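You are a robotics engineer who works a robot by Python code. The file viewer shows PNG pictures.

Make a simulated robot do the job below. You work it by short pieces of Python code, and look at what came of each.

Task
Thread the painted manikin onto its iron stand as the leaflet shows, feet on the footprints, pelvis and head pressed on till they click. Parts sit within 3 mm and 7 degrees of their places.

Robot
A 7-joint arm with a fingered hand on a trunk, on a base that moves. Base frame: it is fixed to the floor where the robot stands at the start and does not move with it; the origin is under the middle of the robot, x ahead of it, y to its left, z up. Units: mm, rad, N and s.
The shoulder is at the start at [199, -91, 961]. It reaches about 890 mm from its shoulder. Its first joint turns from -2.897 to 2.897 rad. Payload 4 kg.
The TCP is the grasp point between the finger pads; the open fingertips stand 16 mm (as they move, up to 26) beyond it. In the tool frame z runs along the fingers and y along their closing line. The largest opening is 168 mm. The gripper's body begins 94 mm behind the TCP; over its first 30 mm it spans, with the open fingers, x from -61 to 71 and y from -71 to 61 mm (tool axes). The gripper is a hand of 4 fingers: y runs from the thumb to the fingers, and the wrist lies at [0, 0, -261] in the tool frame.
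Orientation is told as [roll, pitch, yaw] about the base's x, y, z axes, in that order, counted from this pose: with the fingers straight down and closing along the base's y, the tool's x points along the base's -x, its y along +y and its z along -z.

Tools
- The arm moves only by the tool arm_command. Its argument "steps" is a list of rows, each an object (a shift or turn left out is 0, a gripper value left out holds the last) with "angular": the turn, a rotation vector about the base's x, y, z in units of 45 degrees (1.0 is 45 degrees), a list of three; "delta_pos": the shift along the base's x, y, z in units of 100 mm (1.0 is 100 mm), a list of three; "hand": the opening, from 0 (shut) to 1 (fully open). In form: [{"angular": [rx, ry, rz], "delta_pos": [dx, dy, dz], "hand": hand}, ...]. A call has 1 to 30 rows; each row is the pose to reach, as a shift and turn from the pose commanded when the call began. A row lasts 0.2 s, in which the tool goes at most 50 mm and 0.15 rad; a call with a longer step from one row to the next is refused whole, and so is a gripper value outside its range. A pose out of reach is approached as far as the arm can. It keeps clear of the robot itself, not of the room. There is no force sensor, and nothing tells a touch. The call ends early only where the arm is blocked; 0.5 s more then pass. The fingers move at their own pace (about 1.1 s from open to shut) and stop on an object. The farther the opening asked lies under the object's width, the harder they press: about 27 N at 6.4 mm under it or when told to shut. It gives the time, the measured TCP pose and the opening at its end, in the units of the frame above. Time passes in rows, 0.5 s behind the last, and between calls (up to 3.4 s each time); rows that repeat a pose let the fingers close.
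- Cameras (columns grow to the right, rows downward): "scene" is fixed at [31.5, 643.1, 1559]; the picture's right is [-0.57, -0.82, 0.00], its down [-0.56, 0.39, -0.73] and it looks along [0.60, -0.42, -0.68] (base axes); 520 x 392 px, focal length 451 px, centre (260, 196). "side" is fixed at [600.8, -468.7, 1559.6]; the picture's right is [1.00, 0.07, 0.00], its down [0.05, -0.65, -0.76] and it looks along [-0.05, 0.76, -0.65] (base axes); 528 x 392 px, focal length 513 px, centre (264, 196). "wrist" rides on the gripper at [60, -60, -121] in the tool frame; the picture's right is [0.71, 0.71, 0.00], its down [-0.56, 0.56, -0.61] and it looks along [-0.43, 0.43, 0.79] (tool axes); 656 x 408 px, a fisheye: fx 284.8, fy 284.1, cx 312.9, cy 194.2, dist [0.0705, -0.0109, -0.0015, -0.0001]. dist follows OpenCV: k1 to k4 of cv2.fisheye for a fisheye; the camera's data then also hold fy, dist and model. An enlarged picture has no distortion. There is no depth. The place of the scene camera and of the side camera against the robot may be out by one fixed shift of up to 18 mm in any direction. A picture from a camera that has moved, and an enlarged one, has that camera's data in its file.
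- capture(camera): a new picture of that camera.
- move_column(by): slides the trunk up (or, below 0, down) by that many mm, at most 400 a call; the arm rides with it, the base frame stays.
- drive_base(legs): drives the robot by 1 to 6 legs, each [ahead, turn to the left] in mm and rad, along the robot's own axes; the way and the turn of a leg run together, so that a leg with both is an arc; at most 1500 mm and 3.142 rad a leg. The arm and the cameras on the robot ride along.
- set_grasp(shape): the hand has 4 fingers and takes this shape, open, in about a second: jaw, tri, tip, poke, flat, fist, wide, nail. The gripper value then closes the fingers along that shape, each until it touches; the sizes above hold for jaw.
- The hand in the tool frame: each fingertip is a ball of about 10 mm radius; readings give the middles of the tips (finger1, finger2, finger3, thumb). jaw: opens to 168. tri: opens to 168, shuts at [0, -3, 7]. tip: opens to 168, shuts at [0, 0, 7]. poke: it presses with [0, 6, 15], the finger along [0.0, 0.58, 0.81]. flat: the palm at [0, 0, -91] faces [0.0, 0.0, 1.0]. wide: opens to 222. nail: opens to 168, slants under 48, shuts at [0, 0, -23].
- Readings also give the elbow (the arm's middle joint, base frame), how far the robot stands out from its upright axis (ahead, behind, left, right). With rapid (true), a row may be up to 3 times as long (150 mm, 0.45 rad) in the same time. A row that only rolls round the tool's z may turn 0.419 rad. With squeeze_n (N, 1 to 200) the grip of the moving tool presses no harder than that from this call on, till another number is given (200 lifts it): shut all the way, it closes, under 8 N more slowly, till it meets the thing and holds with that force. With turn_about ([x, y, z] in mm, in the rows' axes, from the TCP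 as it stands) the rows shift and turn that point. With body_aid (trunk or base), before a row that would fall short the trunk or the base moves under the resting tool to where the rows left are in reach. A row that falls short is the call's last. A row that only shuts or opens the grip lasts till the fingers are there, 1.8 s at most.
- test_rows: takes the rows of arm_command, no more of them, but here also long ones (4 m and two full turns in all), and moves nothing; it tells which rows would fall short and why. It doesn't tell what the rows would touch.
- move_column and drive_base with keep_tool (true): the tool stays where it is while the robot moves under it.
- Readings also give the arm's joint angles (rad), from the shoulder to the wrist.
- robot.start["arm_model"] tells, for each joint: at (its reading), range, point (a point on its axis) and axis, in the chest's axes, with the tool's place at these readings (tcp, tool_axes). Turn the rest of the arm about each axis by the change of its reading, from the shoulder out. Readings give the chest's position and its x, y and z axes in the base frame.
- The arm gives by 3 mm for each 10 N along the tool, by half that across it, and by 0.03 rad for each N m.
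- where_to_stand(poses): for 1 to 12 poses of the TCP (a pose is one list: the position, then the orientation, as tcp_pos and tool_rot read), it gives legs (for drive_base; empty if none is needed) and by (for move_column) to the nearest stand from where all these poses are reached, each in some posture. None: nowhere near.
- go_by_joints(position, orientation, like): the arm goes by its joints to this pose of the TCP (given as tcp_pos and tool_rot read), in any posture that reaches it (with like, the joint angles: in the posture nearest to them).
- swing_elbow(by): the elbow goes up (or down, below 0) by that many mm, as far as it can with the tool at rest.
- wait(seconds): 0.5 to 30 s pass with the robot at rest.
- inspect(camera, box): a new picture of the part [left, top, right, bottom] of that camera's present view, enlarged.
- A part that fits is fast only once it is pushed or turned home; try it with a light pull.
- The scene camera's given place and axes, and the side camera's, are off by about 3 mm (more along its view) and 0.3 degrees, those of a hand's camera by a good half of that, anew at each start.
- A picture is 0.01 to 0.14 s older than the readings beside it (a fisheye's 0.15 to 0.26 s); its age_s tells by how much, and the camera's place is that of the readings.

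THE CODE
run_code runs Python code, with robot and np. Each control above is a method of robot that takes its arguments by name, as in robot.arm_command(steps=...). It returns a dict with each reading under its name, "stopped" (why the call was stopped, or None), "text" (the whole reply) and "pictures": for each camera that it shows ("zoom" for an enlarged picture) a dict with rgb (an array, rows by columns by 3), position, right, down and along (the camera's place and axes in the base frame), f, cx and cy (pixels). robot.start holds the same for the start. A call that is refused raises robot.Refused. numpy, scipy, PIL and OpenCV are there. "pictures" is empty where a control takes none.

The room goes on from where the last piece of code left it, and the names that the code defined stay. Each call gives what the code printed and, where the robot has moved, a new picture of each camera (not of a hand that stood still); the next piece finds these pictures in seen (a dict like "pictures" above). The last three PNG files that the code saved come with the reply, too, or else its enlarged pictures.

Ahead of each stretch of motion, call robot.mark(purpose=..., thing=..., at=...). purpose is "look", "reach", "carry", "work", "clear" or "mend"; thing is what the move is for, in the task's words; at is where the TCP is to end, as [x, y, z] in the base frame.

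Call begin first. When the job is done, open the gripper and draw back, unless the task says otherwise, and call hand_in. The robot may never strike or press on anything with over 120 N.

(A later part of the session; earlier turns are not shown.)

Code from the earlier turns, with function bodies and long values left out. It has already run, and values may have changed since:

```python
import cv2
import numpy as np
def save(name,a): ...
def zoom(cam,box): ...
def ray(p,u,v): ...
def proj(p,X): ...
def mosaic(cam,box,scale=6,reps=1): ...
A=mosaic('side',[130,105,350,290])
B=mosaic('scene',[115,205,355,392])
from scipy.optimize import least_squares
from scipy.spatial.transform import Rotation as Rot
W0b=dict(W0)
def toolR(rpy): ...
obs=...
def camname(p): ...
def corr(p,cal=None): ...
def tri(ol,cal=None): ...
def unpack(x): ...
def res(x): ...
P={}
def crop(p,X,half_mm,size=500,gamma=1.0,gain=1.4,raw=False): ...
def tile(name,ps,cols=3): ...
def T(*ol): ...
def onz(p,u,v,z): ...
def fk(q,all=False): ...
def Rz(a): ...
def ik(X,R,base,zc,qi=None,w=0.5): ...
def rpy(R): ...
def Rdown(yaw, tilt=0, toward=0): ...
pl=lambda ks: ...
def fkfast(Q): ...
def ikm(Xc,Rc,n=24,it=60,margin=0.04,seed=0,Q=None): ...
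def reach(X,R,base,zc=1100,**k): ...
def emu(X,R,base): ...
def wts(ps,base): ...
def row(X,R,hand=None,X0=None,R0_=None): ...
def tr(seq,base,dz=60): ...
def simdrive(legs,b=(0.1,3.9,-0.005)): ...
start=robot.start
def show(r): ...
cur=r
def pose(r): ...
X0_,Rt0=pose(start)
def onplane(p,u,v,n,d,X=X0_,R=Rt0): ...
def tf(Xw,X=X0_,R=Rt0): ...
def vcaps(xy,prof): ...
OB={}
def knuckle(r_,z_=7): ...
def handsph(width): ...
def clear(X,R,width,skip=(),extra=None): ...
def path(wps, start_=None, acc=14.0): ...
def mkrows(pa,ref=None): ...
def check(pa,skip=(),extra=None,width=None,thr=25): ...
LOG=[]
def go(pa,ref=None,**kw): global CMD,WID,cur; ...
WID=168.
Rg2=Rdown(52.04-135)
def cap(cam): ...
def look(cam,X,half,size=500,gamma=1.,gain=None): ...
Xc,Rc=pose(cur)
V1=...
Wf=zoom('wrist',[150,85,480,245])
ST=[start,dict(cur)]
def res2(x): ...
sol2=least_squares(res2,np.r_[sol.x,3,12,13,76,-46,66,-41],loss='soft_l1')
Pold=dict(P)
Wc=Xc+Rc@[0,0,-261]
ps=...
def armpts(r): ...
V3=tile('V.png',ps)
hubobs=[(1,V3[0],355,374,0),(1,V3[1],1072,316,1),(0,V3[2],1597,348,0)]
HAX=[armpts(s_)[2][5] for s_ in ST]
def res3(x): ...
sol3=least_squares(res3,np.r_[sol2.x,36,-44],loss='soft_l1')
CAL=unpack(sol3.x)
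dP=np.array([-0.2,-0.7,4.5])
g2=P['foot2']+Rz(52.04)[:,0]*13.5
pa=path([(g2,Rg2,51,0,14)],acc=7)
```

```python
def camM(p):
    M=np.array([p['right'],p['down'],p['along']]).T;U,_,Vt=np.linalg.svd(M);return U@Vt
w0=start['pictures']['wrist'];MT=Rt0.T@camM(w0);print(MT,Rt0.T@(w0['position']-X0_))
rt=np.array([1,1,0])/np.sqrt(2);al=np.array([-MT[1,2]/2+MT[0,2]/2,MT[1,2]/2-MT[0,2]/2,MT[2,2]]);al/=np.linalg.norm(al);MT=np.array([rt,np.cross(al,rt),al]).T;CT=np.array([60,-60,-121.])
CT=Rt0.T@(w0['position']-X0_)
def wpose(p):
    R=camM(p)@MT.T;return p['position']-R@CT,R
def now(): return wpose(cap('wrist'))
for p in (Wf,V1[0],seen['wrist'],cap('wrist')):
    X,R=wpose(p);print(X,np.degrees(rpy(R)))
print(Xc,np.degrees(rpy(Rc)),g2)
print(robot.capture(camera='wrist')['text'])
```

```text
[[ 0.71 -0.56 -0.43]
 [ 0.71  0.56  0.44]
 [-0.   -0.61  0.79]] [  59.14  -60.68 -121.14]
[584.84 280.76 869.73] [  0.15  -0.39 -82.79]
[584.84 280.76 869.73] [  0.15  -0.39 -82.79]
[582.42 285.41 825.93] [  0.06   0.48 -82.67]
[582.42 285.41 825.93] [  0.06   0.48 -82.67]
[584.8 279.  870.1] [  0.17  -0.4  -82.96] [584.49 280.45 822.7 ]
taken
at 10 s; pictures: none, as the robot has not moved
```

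```python
Xn,Rn=now()
ps=[look('side',Xn+[0,0,10],70,700),look('scene',Xn+[0,0,10],70,700),look('wrist',Xn+[0,0,-5],60,700),look('scene',P['teal2']-[0,0,20],50,700)]
def dots(p,pts,col=(255,0,0),rad=3):
    im=p['rgb'].astype(np.uint8).copy()
    for uv in proj(corr(p),pts):
        if np.all(np.abs(uv)<5000): cv2.circle(im,(int(round(uv[0]*8-4)),int(round(uv[1]*8-4))),rad*8,col,1,cv2.LINE_AA,3)
    p['rgb']=im
for p in ps:
    dots(p,Xn+np.array(cur['fingertips'])@Rn.T);dots(p,[P['foot2'],P['teal2']],(255,255,0))
V4=tile('V.png',ps,2)
print(robot.test_rows(steps=[{'delta_pos':[0,0,0]}])['text'])
print(cur['text'])
```

```text
every row is in reach
fingertips at the last pose, as now bent (base frame): [[579.0, 317.0, 817.0], [618.0, 286.0, 817.0], [588.0, 247.0, 816.0], [549.0, 278.0, 817.0]]
time_s: 10.5
tcp_pos: [583.3, 282.3, 825.2]
tool_rot: [-0.001, 0.007, -1.441]
width: 53.4
shape: jaw
fingertips: [[34.9, 0.4, 5.9], [0.3, 35.1, 5.7], [-35.9, 0.1, 5.7], [-0.4, -35.0, 5.8]]
joint angles: [-0.129, -1.943, 1.58, 0.03, -0.072, 1.525, 1.122]
elbow: [475.8, 12.6, 1058.8]
joints allow a turn about the tool's z of: [1.92, -4.189]
trunk travel left (down, up): [-582.0, 8.0]
robot x, y, heading: [220.9, -67.3, -0.892]
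stands out: [300.0, 262.0, 577.0, 267.0]
chest position: [221.0, -67.6, 1099.1]
chest axes: [[0.6273, -0.7787, 0.0], [0.7787, 0.6273, 0.0001], [-0.0001, 0.0, 1.0]]
at 10 s; pictures: scene, wrist, side, V.png
```

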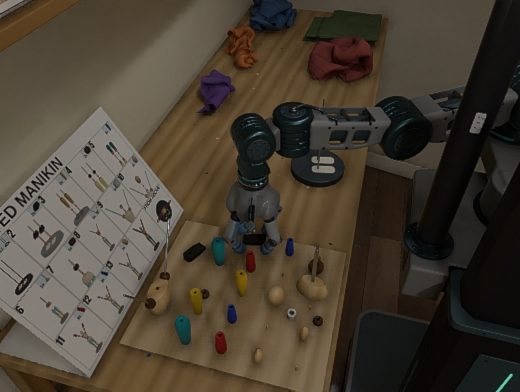

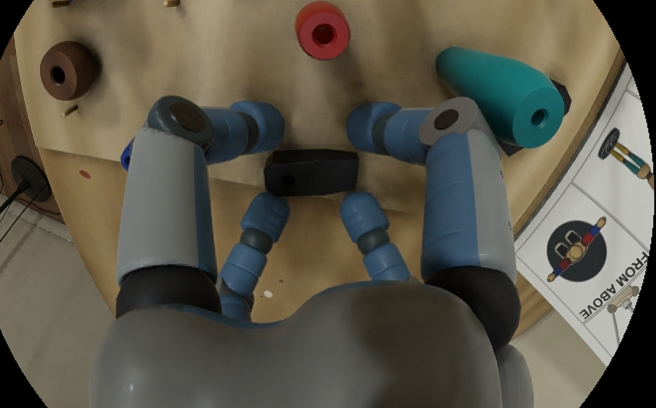

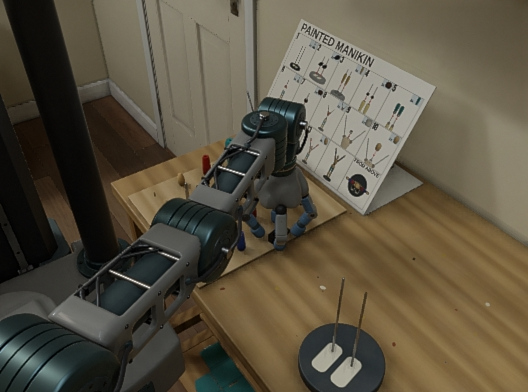

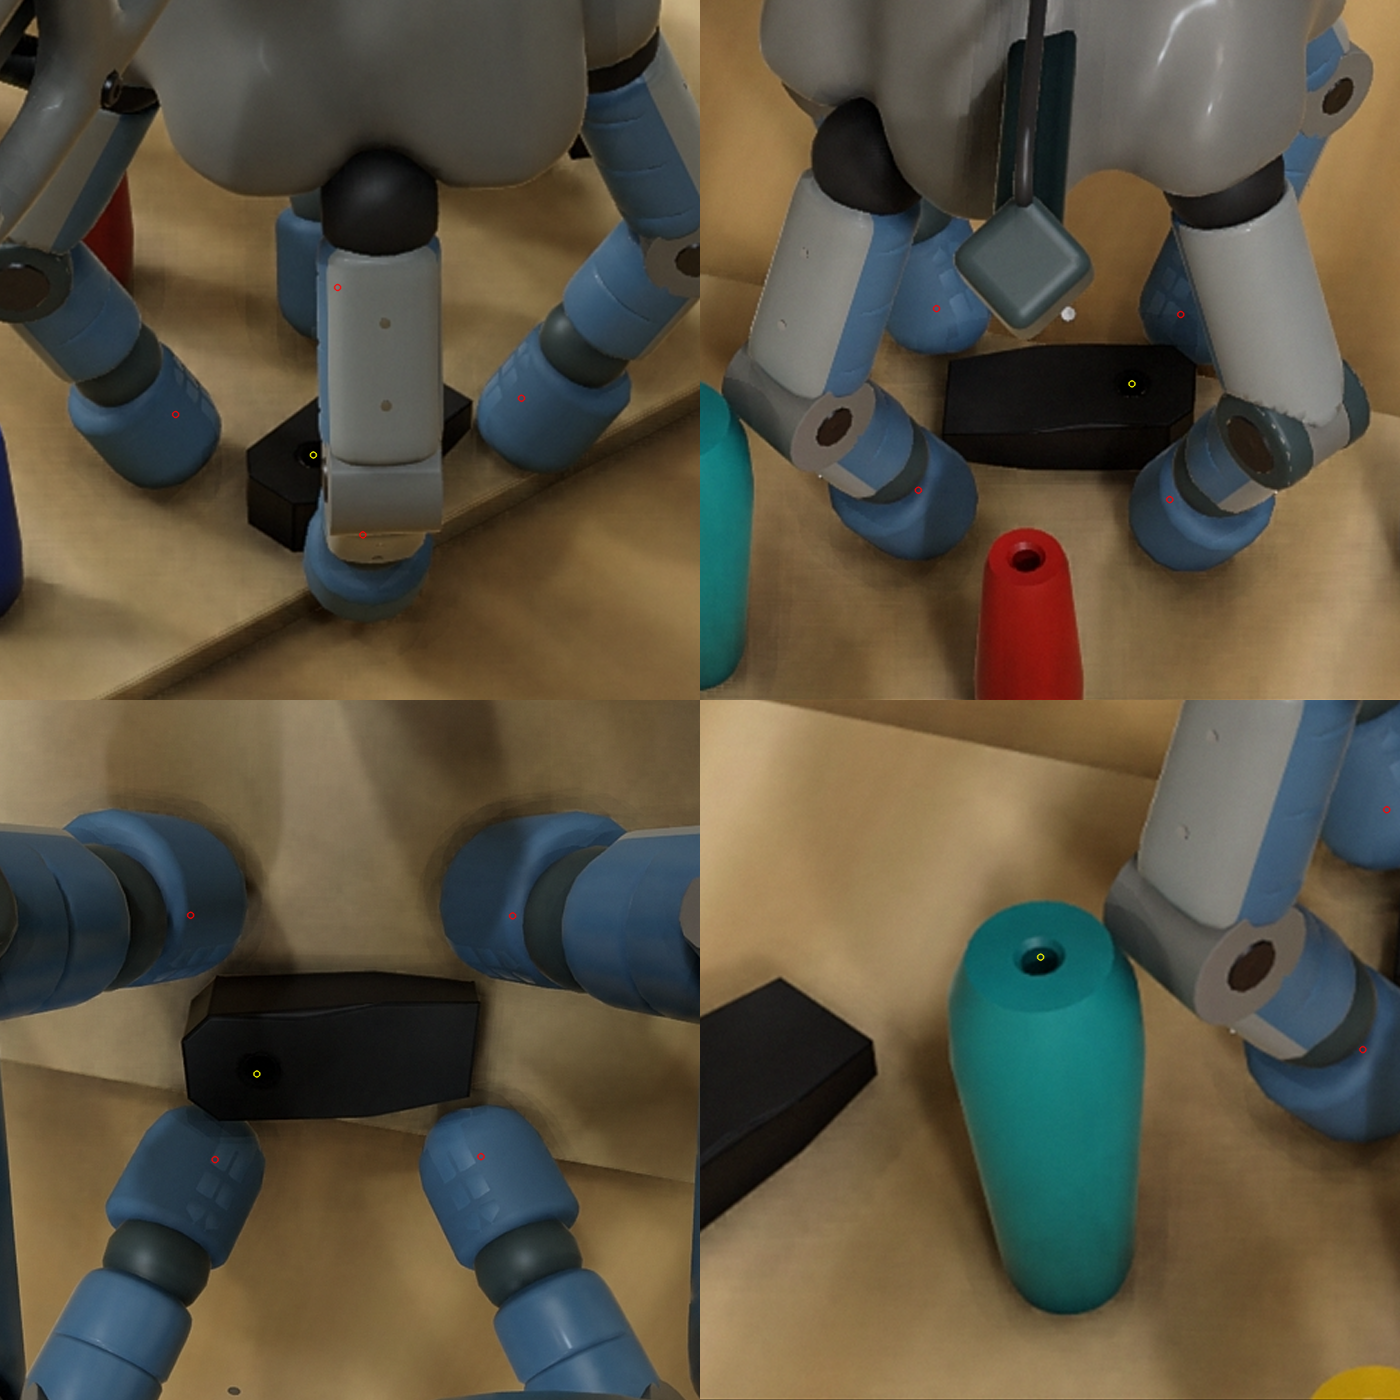

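```python
CMD=(np.array([584.5,282.6,822.1]),Rg2@Rc.T@Rg2)
def go(pa,**kw):
    global cur,WID,CMD
    for i in range(0,len(pa),30):
        ch=pa[i:i+30];cur=robot.arm_command(steps=mkrows(ch,CMD),**kw);CMD=ch[-1][:2];WID=ch[-1][2];LOG.append({k:v for k,v in cur.items() if k!='pictures'})
        if cur['stopped']: print('STOPPED',cur['text']);break
    X,R=pose(cur)
    print('t',cur['time_s'],'tcp',X,'err',X-CMD[0],np.degrees(Rot.from_matrix(R@CMD[1].T).as_rotvec()),'w',cur['width'],cur['fingertips'],'q',cur['joint angles'],'zc',cur['chest position'][2])
    return not cur['stopped']
def mkrows(pa,ref=None):
    X,R=ref or CMD; return [row(x,r_,np.clip(w/168,0,1),X,R) for x,r_,w in pa]
_path=path
def path(wps,start_=None,acc=14.): return _path(wps,start_ or (CMD[0],CMD[1],WID),acc)
def err():
    X,R=now();print('settled',X,'err',X-CMD[0],np.degrees(Rot.from_matrix(R@CMD[1].T).as_rotvec()));return X,R
g2=np.array([584.7,280.2,826.2])
robot.mark(purpose='reach',thing='foot',at=[float(v) for v in g2])
go([(g2,Rg2,51),(g2,Rg2,51),(g2,Rg2,0)],squeeze_n=8)
Xn,Rn=err()
```

```text
t 12.6 tcp [584.5 280.6 826.4] err [-0.2  0.4  0.2] [ 0.29 -0.02  0.22] w 34.2 [[24.8, -0.7, 5.9], [-0.7, 26.7, 6.4], [-28.5, 0.2, 6.5], [-0.2, -24.7, 5.8]] q [-0.103, -1.972, 1.546, 0.084, -0.012, 1.504, 1.068] zc 1099.1
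settled [582.94 281.68 826.62] err [-1.76  1.48  0.42] [ 0.32 -0.04  0.21]
at 13 s; pictures: scene, wrist, side
```

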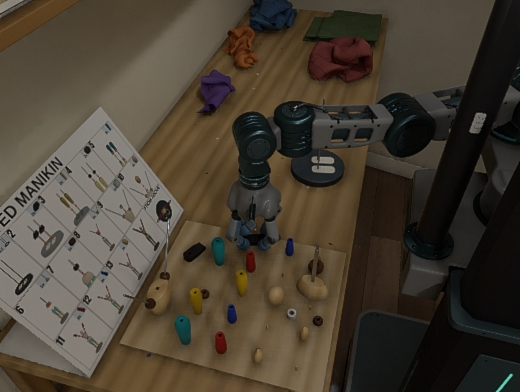

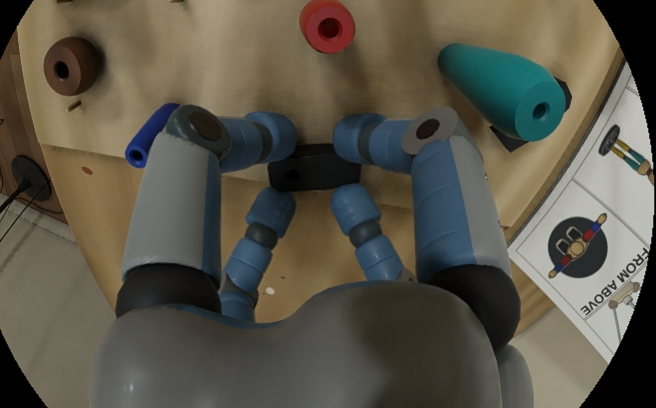

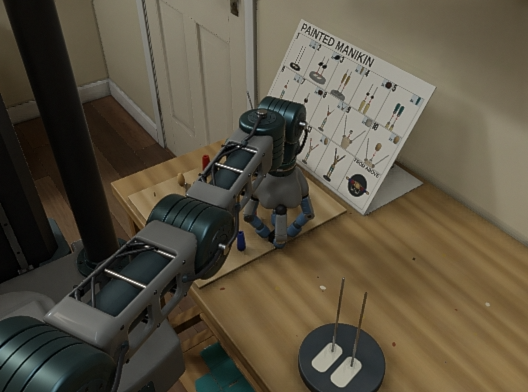

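```python
Xn,Rn=err()
ps=[look('side',Xn+[0,0,0],55,600,gamma=.8),look('scene',Xn+[0,0,0],55,600,gamma=.8),look('wrist',Xn+[0,0,-10],45,600,gamma=.7)]
for p in ps:
    dots(p,Xn+np.array(cur['fingertips'])@Rn.T);dots(p,[P['foot2'],P['teal2']],(255,255,0))
V4=tile('V.png',ps,3)
```

```text
settled [582.94 281.68 826.62] err [-1.76  1.48  0.42] [ 0.32 -0.04  0.21]
at 13 s; pictures: V.png
```

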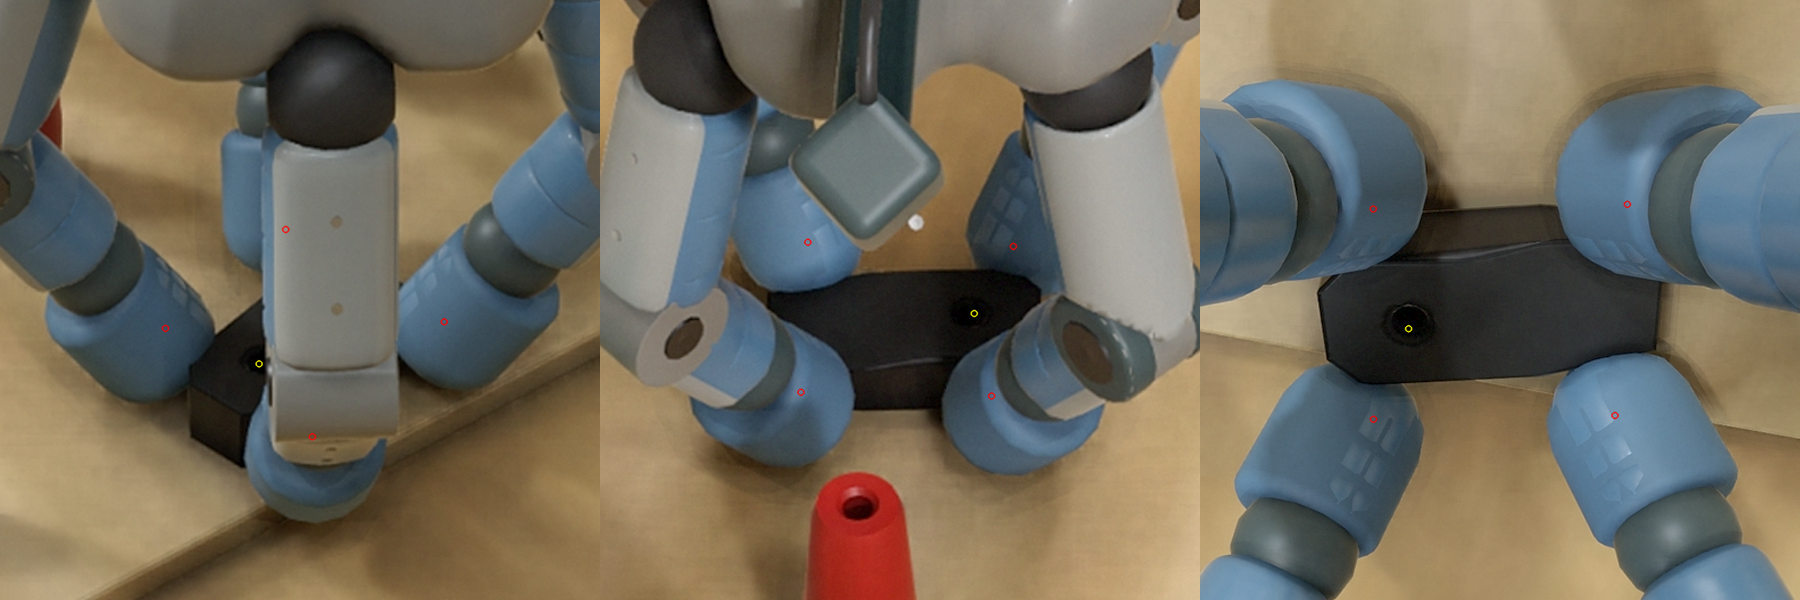

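```python
FW=np.array([np.cos(np.radians(-129.3)),np.sin(np.radians(-129.3)),0])
def handsph(width):
    b,k,t_=knuckle(width/2+9.0,6);S=[]
    e=(t_-k)/np.linalg.norm(t_-k)
    for ux,uy in ((1,0),(0,1),(-1,0),(0,-1)):
        for p0,p1 in ((b,k),(k,t_-e*16)):
            for s_ in np.linspace(0,1,8):
                p=p0+(p1-p0)*s_;S.append([p[0]*ux,p[0]*uy,p[1],11.5])
        for p in (t_+[3.2,1.2],t_+[3.2,1.2]-e*6): S.append([p[0]*ux,p[0]*uy,p[1],12.3])
    for z in (-99,-110,-124,-138):
        for rad,n_ in ((50,36),(40,28),(30,20),(20,14),(10,7),(0,1)):
            if z!=-99 and rad<50: continue
            for a_ in np.arange(n_)*2*np.pi/n_: S.append([rad*np.cos(a_),rad*np.sin(a_),z,8])
    S+= [[66,-66,-128,19],[48,-48,-135,8],[0,0,-165,36],[0,0,-200,45],[0,0,-260,65]]
    return np.array(S)
h=P['rodRtop']+FW*13.5+[0,0,30];Rp=Rdown(95.7)
pa=path([(g2+[0,0,18],None,0,0,9),(g2+[0,0,110],Rdown(-75),0,70,45),([660,110,1075],Rdown(15),0,80,45),(h+[0,0,35],Rp,0,30,45),(h,Rp,0,0,20)])
del OB['foot2']
if check(pa,width=34):
    robot.mark(purpose='carry',thing='foot',at=[float(v) for v in h-[0,0,110]])
    go(pa);Xn,Rn=err()
    ps=[look('side',Xn+[0,0,-15],55,600,gamma=.7),look('scene',Xn+[0,0,-15],55,600,gamma=.7),look('wrist',Xn+[0,0,-15],45,600,gamma=.7)]
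    for p in ps: dots(p,[P['rodRtop'],P['rodLtop']],(255,255,0))
    V4=tile('V.png',ps,3)
```

```text
31 rows; clearances {'board': (np.float64(7.1), 0), 'teal2': (np.float64(8.3), 0), 'rodL': (np.float64(16.5), 30), 'rodR': (np.float64(18.4), 30), 'blue2': (np.float64(24.7), 0)}
every row is in reach
t 19.8 tcp [ 706.3  -22.2 1031.8] err [ 0.5  -0.26  0.89] [ 0.1   0.18 -0.02] w 32.4 [[15.8, -0.3, 2.3], [-0.2, 19.4, 5.2], [-26.5, 0.3, 6.0], [0.4, -23.4, 5.8]] q [0.332, -1.642, 0.819, 0.756, -1.136, 1.571, -1.688] zc 1104.5
settled [ 706.42  -22.81 1032.34] err [ 0.62 -0.87  1.42] [-0.05  0.19  0.03]
at 20 s; pictures: scene, wrist, side, V.png
```

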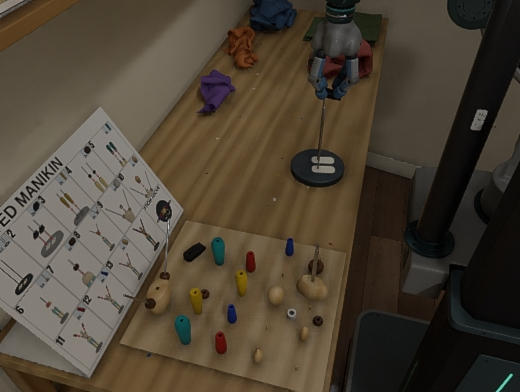

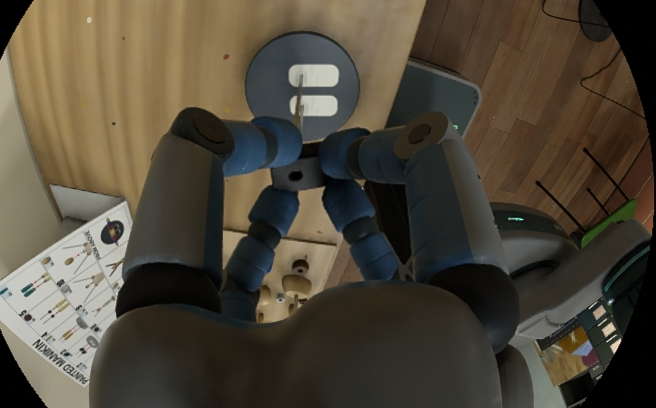

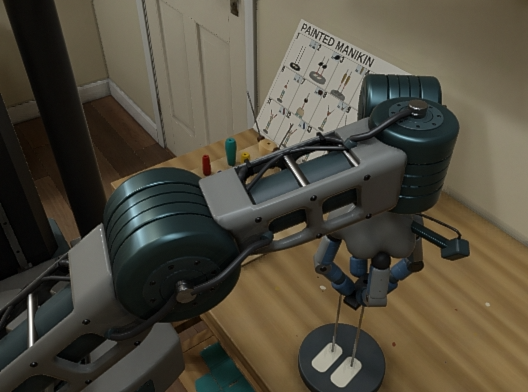

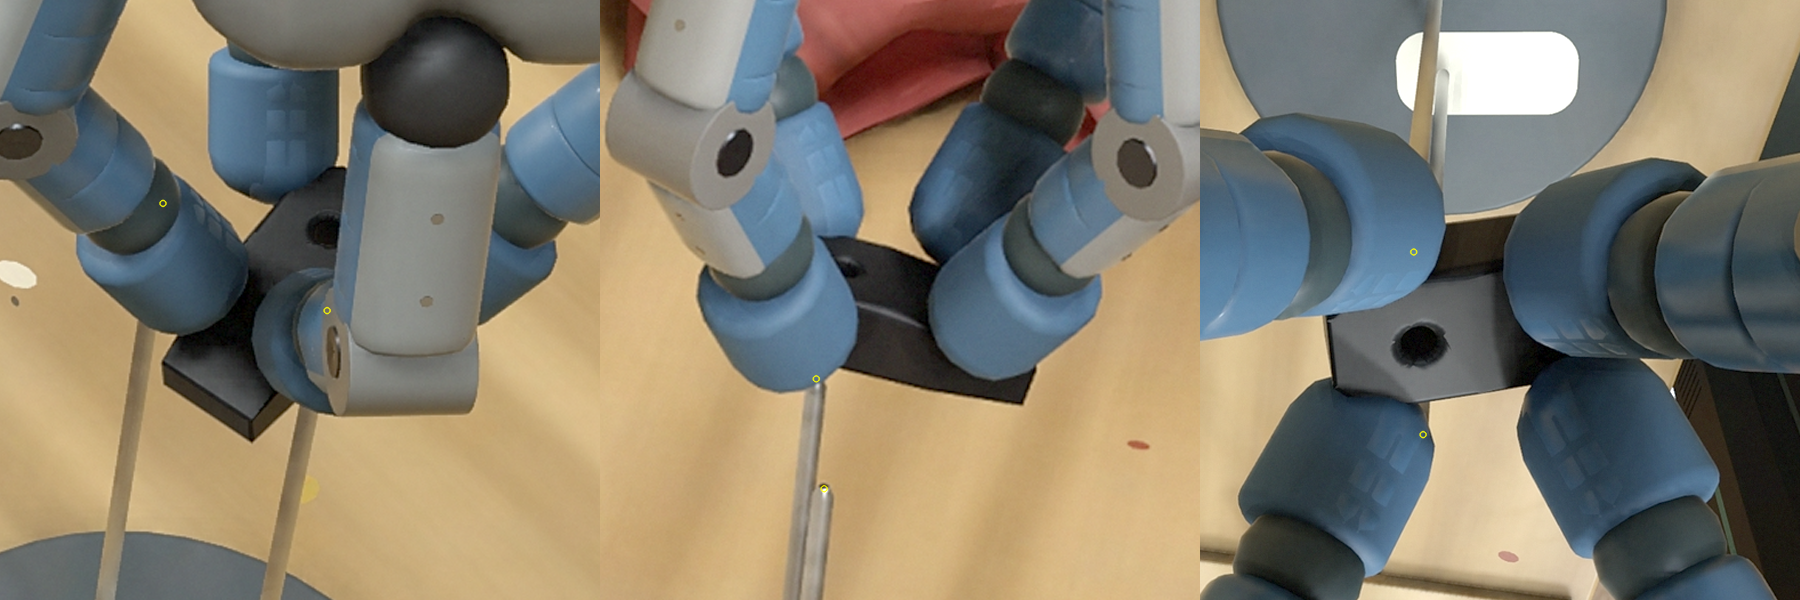

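```python
FM={'hole':(0,0,0),'ttL':(37.75,9.8,-5.8),'ttR':(37.75,-9.8,-5.8),'tbL':(37.75,9.8,-14.6),'tbR':(37.75,-9.8,-14.6),'hL':(-12.6,6,0),'hR':(-12.6,-6,0),'sL':(-7.7,11,0),'sR':(-7.7,-11,0),
'hbL':(-12.6,6,-14.6),'hbR':(-12.6,-6,-14.6),'sbL':(-7.7,11,-14.6),'sbR':(-7.7,-11,-14.6),'mbL':(20.5,11,-14.6),'mbR':(20.5,-11,-14.6),'mtL':(20.5,11,-3),'mtR':(20.5,-11,-3)}
FE=[('ttL','ttR'),('tbL','tbR'),('ttL','tbL'),('ttR','tbR'),('hL','hR'),('hL','sL'),('hR','sR'),('sbL','mbL'),('sbR','mbR'),('mbL','tbL'),('mbR','tbR'),('sL','mtL'),('sR','mtR'),('mtL','ttL'),('mtR','ttR'),('hbL','hbR'),('hbL','sbL'),('hbR','sbR')]
def fitpose(M,ol,X,R,wshift=True):
    def f(x):
        Rr=Rot.from_rotvec(x[3:6]).as_matrix()@R;r=[x[6:9]/1.0*0.25]
        for k,p,u,v in ol:
            o,d=ray(corr(p),u,v)
            if camname(p)=='wrist': o=o+x[6:9]
            r.append(np.cross(X+x[:3]+Rr@np.array(M[k] if isinstance(k,str) else k,float)-o,d))
        return np.concatenate(r)
    s=least_squares(f,np.zeros(9));Rr=Rot.from_rotvec(s.x[3:6]).as_matrix()@R
    print('fit',X+s.x[:3],'ypr',Rot.from_matrix(Rr).as_euler('ZYX',degrees=True),'wshift',s.x[6:9],'res',np.linalg.norm(s.fun[3:].reshape(-1,3),axis=1))
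    return X+s.x[:3],Rr,s.x[6:9]
def lines(p,segs,col=(0,255,0),sh=0):
    im=p['rgb'].astype(np.uint8).copy();q=corr(p)
    if camname(p)=='wrist': q['position']=q['position']+sh
    for a_,b_ in segs:
        uv=np.round(proj(q,[a_,b_])*8-4).astype(int);cv2.line(im,tuple(map(int,uv[0])),tuple(map(int,uv[1])),col,1,cv2.LINE_AA,3)
    p['rgb']=im
def drawfoot(ps,X,R,sh=0):
    for p in ps: lines(p,[(X+R@FM[a_],X+R@FM[b_]) for a_,b_ in FE]+[(X,X+R@[0,0,-14.6])],sh=sh)
Xf,Rf,sh=fitpose(FM,[('ttR',V4[0],163,361),('ttL',V4[0],251,421),('tbR',V4[0],163,383),('tbL',V4[0],252,442),('hole',V4[0],324,229),('hole',V4[1],849,268),('tbR',V4[1],1023,404),('hole',V4[2],1420,346),('hR',V4[2],1335,384),('sR',V4[2],1367,403)],Xn-FW*13-[0,0,5],Rz(-129))
ps=[look('side',Xn+[0,0,-15],40,600,gamma=.6),look('scene',Xn+[0,0,-15],40,600,gamma=.6),look('wrist',Xn+[0,0,-15],35,600,gamma=.6)]
drawfoot(ps,Xf,Rf,sh);V5=tile('V.png',ps,3)
print('in hand',Rn.T@(Xf-Xn),'bottom hole',Xf+Rf@[0,0,-14.6],P['rodRtop'])
```

```text
fit [ 710.87  -12.53 1025.59] ypr [-128.61   11.16    2.56] wshift [-1.35 -0.61  0.59] res [0.38 0.52 0.58 0.27 0.36 0.65 0.13 0.69 0.12 0.71]
in hand [-9.78 -5.47  6.72] bottom hole [ 713.14  -10.73 1011.28] [ 714.35  -11.49 1000.91]
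at 20 s; pictures: V.png
```

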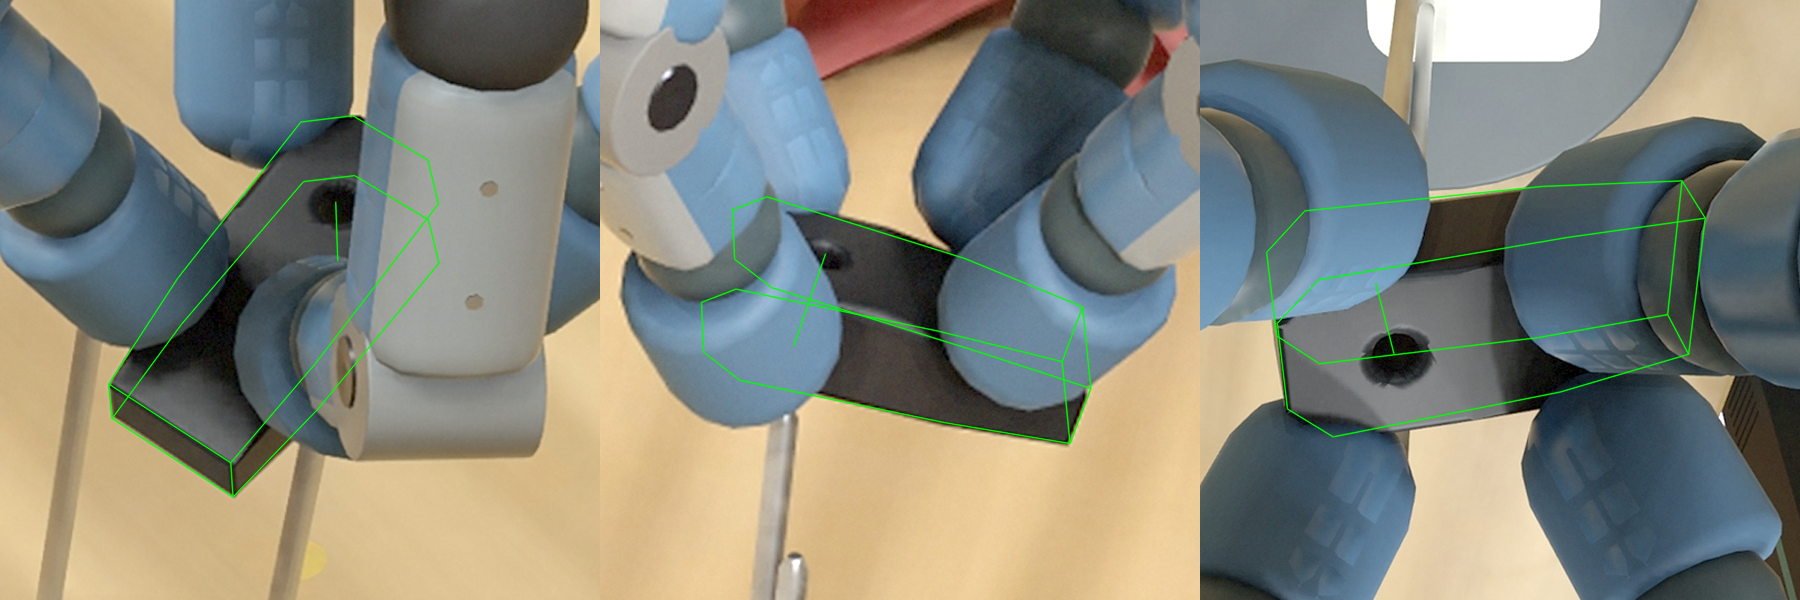

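```python
def retarget(Xa,Ra,Xb,Rb):
    # command pose that moves a held thing's frame from (Xa,Ra) to (Xb,Rb)
    D=Rb@Ra.T;return Xb+D@(CMD[0]-Xa),D@CMD[1]
Bh=Xf+Rf@[0,0,-14.6]+[0.2,-0.2,0]
Xt,Rt_=retarget(Bh,Rf,P['rodRtop']+[0,0,4],Rz(-129.3))
pa=path([(Xt,Rt_,0,0,12)],acc=8)
check(pa,width=32)
print({k:round(v,1) for k,v in clear(Xt-[0,0,90],Rt_,32).items() if v<25},{k:round(v,1) for k,v in clear(Xt-[0,0,90],Rt_,55).items() if v<25},{k:round(v,1) for k,v in clear(Xt-[0,0,98],Rt_,55).items() if v<25})
go(pa);Xn,Rn=err()
Xe=P['rodRtop']+[0,0,18.6]
ps=[look('side',Xn+[0,0,-15],40,600,gamma=.6),look('scene',Xn+[0,0,-15],40,600,gamma=.6),look('wrist',Xn+[0,0,-15],35,600,gamma=.6)]
V4=tile('V0.png',ps,3)
drawfoot(ps,Xe,Rz(-129.3));V5=tile('V.png',ps,3)
```

```text
7 rows; clearances {'rodR': (np.float64(12.6), 6), 'rodL': (np.float64(13.6), 6)}
every row is in reach
{'rodL': np.float64(7.1), 'rodR': np.float64(6.7)} {'rodL': np.float64(6.6), 'rodR': np.float64(17.8)} {'rodL': np.float64(6.6), 'rodR': np.float64(17.8)}
t 21.7 tcp [ 709.   -20.2 1027.6] err [-0.99 -0.32  0.92] [-0.03  0.01  0.13] w 32.8 [[15.8, -0.3, 2.3], [0.1, 20.1, 5.5], [-26.5, 0.3, 6.0], [0.4, -23.4, 5.8]] q [-0.079, -1.257, 0.661, 1.075, -0.955, 1.623, -1.834] zc 1104.5
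settled [ 708.85  -20.36 1027.79] err [-1.15 -0.48  1.1 ] [ 0.1  -0.03  0.01]
at 22 s; pictures: scene, wrist, side, V0.png, V.png
```

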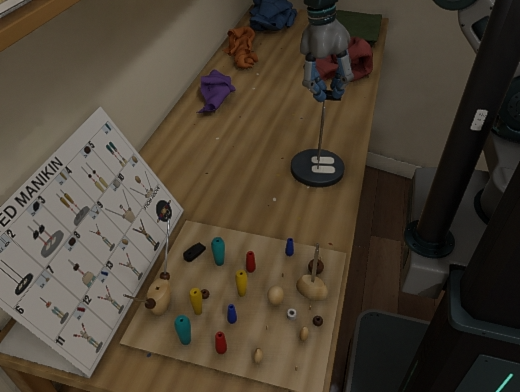

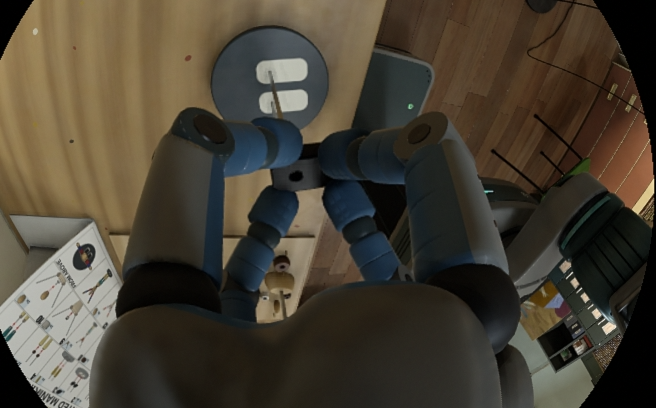

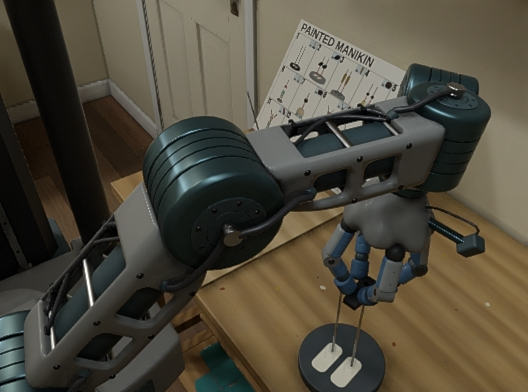

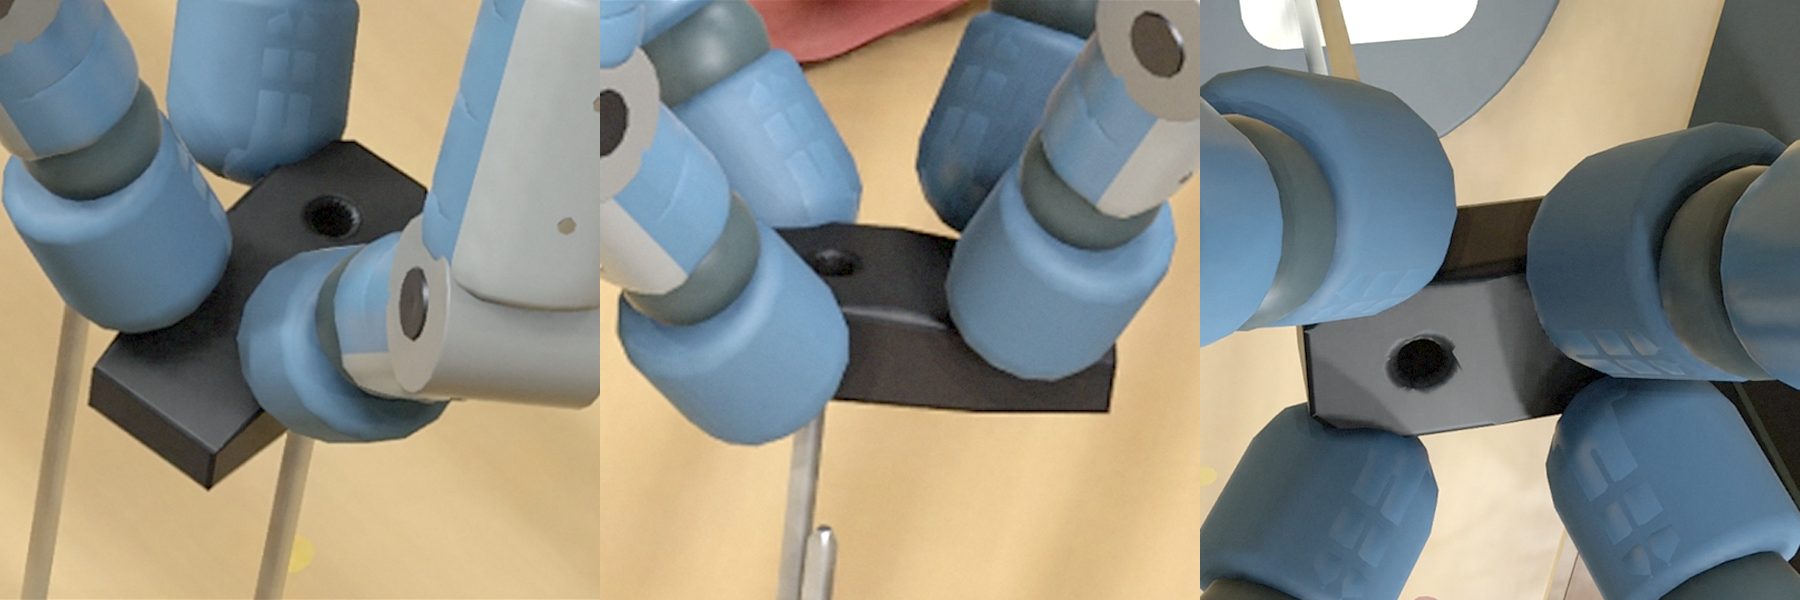

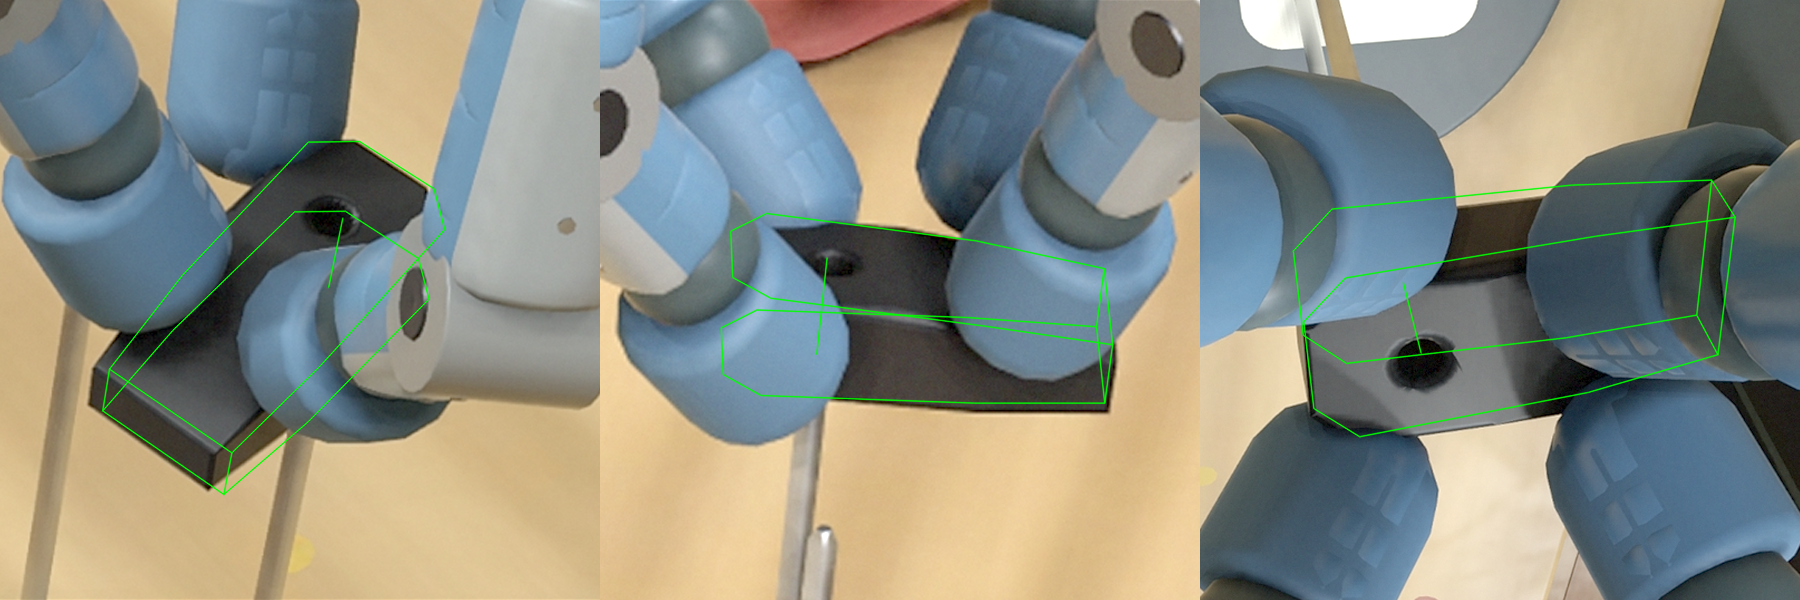

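```python
Xf,Rf,sh=fitpose(FM,[('ttR',V4[0],93,367),('ttL',V4[0],212,457),('tbR',V4[0],89,403),('tbL',V4[0],208,490),('hole',V4[0],331,217),('hL',V4[0],427,187),('hole',V4[1],835,262),('tbR',V4[1],1108,411),('hole',V4[2],1422,361),('hR',V4[2],1312,414)],Xe,Rz(-129.3))
Bh=Xf+Rf@[0,0,-14.6];d=P['rodRtop']-Bh;print(d);d[2]=0
X1=CMD[0]+d
pa=path([(X1-[0,0,1.5],None,0,1,4),(X1-[0,0,12],None,0,0,4),(X1-[0,0,28],None,0,0,8)],acc=6)
robot.mark(purpose='carry',thing='foot',at=[float(v) for v in X1-[0,0,95]])
go(pa);Xn,Rn=err()
ps=[look('side',Xn+[0,0,-5],40,600,gamma=.6),look('scene',Xn+[0,0,-5],40,600,gamma=.6),look('wrist',Xn+[0,0,-15],35,600,gamma=.6)]
V4=tile('V0.png',ps,3)
```

```text
fit [ 712.96  -11.57 1019.79] ypr [-130.39    1.26   -1.63] wshift [-0.8  -0.63  0.16] res [0.34 0.61 0.32 0.42 0.24 0.31 0.27 0.34 0.18 0.23]
[ 1.5  -0.43 -4.28]
t 23.6 tcp [711.9 -20.7 999.8] err [ 0.41 -0.39  1.12] [-0.02 -0.11  0.14] w 32.0 [[15.8, -0.3, 2.3], [0.1, 20.1, 5.5], [-26.5, 0.3, 6.0], [0.4, -23.4, 5.8]] q [0.033, -1.372, 0.796, 0.942, -1.011, 1.621, -1.777] zc 1104.5
settled [ 709.9   -22.02 1001.07] err [-1.59 -1.71  2.38] [-0.01 -0.06  0.18]
at 24 s; pictures: scene, wrist, side, V0.png
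```

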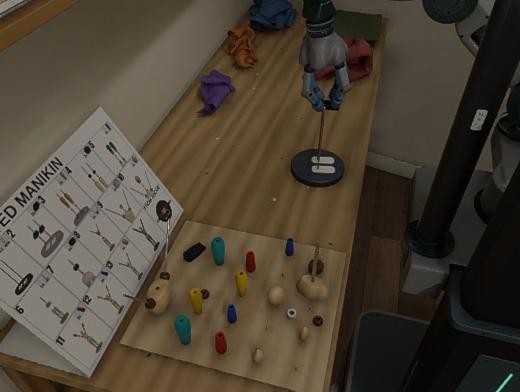

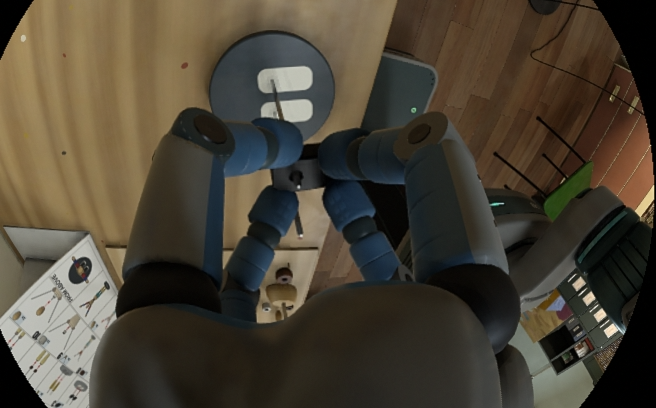

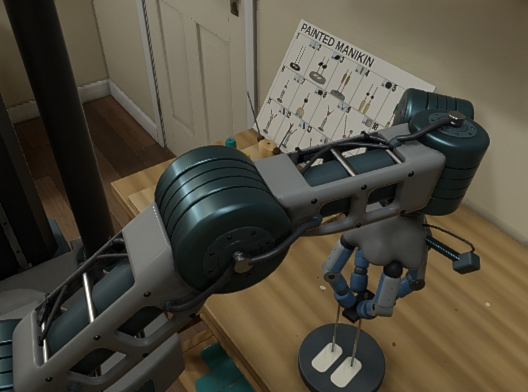

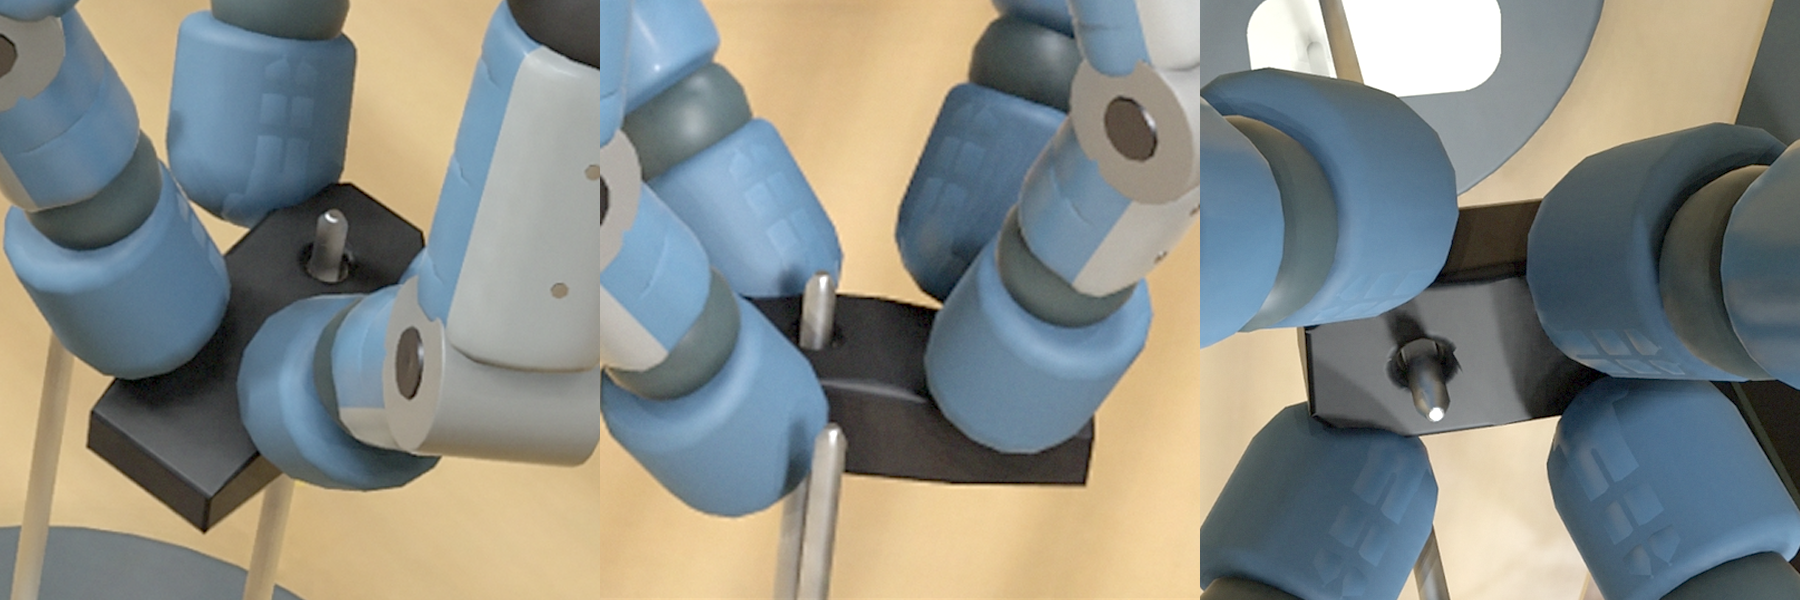

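```python
rodax=(P['rodRtop']-P['rodRbot']+P['rodLtop']-P['rodLbot']);rodax/=rodax[2]
X2=CMD[0]-rodax*(CMD[0][2]-918)
pa=path([(X2,Rot.from_euler('z',1,degrees=True).as_matrix()@CMD[1],0,0,25)],acc=10)
check(pa,width=30)
go(pa);
robot.mark(purpose='clear',thing='foot',at=[float(v) for v in X2+[0,0,120]])
go([(CMD[0],CMD[1],50)])
ps=[look('side',P['rodRbot']+FW*10,50,600,gamma=.6),look('scene',P['rodRbot']+FW*10,50,600,gamma=.6),look('wrist',P['rodRbot']+FW*10,50,600,gamma=.6)]
drawfoot(ps,P['rodRbot']+[0,0,14.6],Rz(-129.3));V4=tile('V0.png',ps,3)
g1=P['foot1']+Rz(-74.57)[:,0]*12;g1[2]=826.5
for yaw in (60.4,63,57):
  for tl in (2,4):
    print(yaw,tl,{k:round(v,1) for k,v in clear(g1,Rdown(yaw,tl,-60),44).items() if v<25})
```

```text
6 rows; clearances {'rodR': (np.float64(4.4), 0), 'rodL': (np.float64(8.7), 5)}
every row is in reach
t 25.3 tcp [710.9 -21.9 919.9] err [-1.03 -1.28  1.9 ] [-0.11  0.17  0.25] w 32.9 [[15.8, -0.3, 2.3], [0.5, 16.9, 2.8], [-26.5, 0.3, 6.0], [0.4, -23.4, 5.8]] q [0.234, -1.571, 1.133, 0.611, -1.127, 1.623, -1.679] zc 1104.5
t 26.6 tcp [711.1 -21.8 919.5] err [-0.83 -1.18  1.5 ] [-0.11  0.17  0.25] w 51.5 [[33.9, 0.9, 5.8], [0.3, 34.2, 6.3], [-34.6, 0.1, 6.4], [-0.8, -34.9, 6.5]] q [0.234, -1.571, 1.134, 0.611, -1.127, 1.623, -1.677] zc 1104.5
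60.4 2 {'teal2': np.float64(4.7), 'chest': np.float64(1.1), 'foot1': np.float64(4.0), 'board': np.float64(-0.5)}
60.4 4 {'teal2': np.float64(5.4), 'chest': np.float64(5.8), 'foot1': np.float64(3.6), 'board': np.float64(-1.5)}
63 2 {'teal2': np.float64(7.1), 'chest': np.float64(1.7), 'foot1': np.float64(3.5), 'board': np.float64(-0.5)}
63 4 {'teal2': np.float64(7.9), 'chest': np.float64(6.2), 'foot1': np.float64(3.8), 'board': np.float64(-1.5)}
57 2 {'teal2': np.float64(1.5), 'chest': np.float64(1.2), 'foot1': np.float64(3.3), 'board': np.float64(-0.6)}
57 4 {'teal2': np.float64(2.2), 'chest': np.float64(5.9), 'foot1': np.float64(2.7), 'board': np.float64(-1.6)}
at 27 s; pictures: scene, wrist, side, V0.png
```

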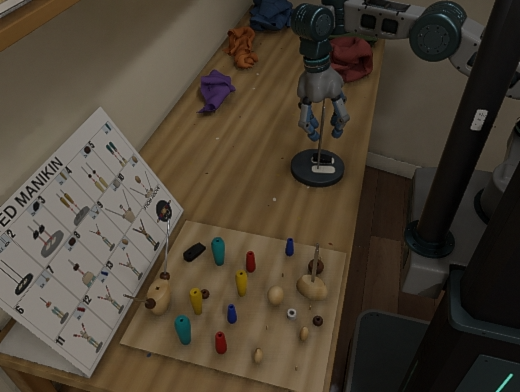

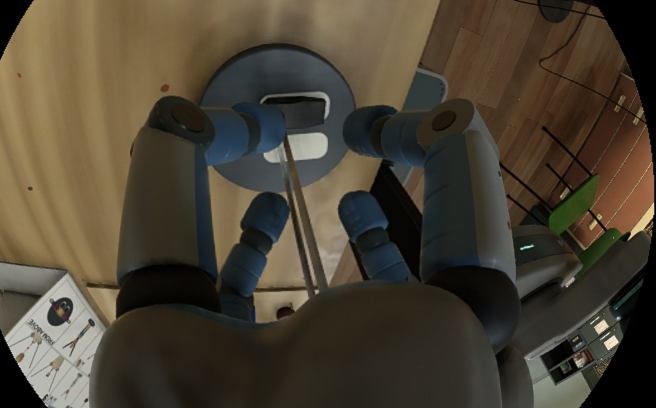

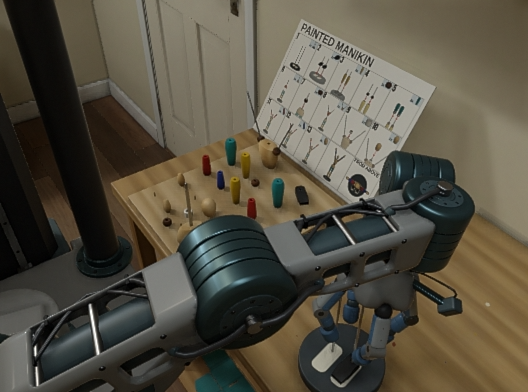

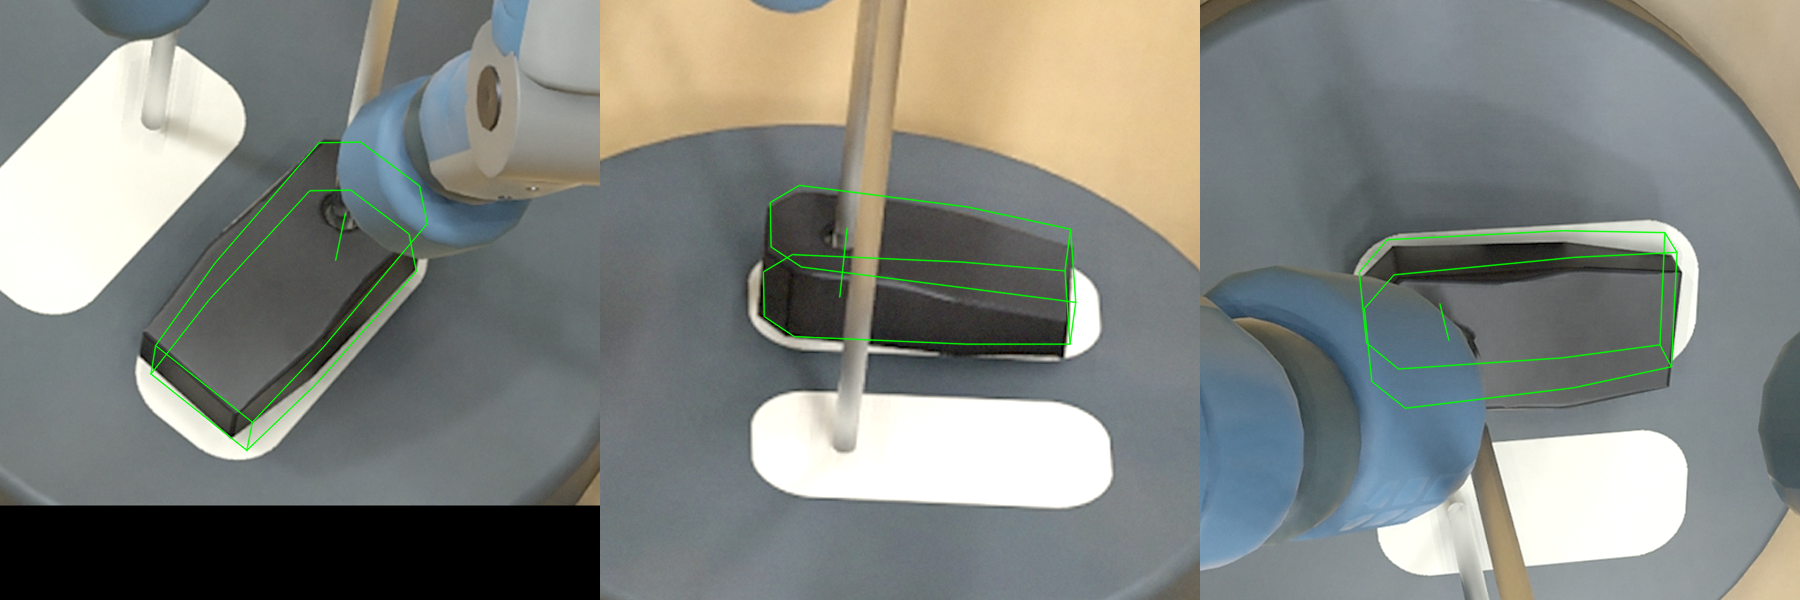

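```python
Xf,Rf,sh=fitpose(FM,[('ttR',V4[0],142,332),('ttL',V4[0],233,410),('tbR',V4[0],139,357),('tbL',V4[0],231,436),('hole',V4[0],341,210),('hole',V4[1],842,236),('tbR',V4[1],1063,357),('sbR',V4[1],786,335),('ttL',V4[2],1681,272),('ttR',V4[2],1669,386),('sbL',V4[2],1393,247),('mbL',V4[2],1565,243)],P['rodRbot']+[0,0,14.6],Rz(-129.3))
g1=P['foot1']+Rz(-74.57)[:,0]*12;g1[2]=826.9;Rg1=Rdown(61.5,2.5,-60);aw=Rz(-60)[:,0]
h1=g1+[0,0,24]+aw*3;Rh1=Rdown(61.5,8,-60)
pa=path([(CMD[0]+[0,0,150],None,50,45,45),(g1+[20,-75,200],Rdown(65,8,-60),46,90,45),(g1+[0,0,70]+aw*18,Rh1,44,25,45),(h1,Rh1,44,0,25)])
check(pa)
print({k:round(v,1) for k,v in clear(g1,Rg1,44).items() if v<25})
```

```text
fit [714.79 -11.33 832.36] ypr [-132.63    0.72   -0.36] wshift [ 0.42  0.62 -0.56] res [0.45 0.36 0.06 0.39 0.46 0.73 0.32 0.61 0.12 0.19 0.27 0.42]
20 rows; clearances {'rodL': (np.float64(7.3), 0), 'teal2': (np.float64(9.4), 19), 'rodR': (np.float64(13.7), 3), 'chest': (np.float64(14.9), 19), 'foot1': (np.float64(18.5), 19), 'board': (np.float64(20.9), 19)}
every row is in reach
{'teal2': np.float64(5.9), 'chest': np.float64(2.3), 'foot1': np.float64(4.0), 'board': np.float64(-0.4)}
at 27 s; pictures: scene, wrist, side
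```

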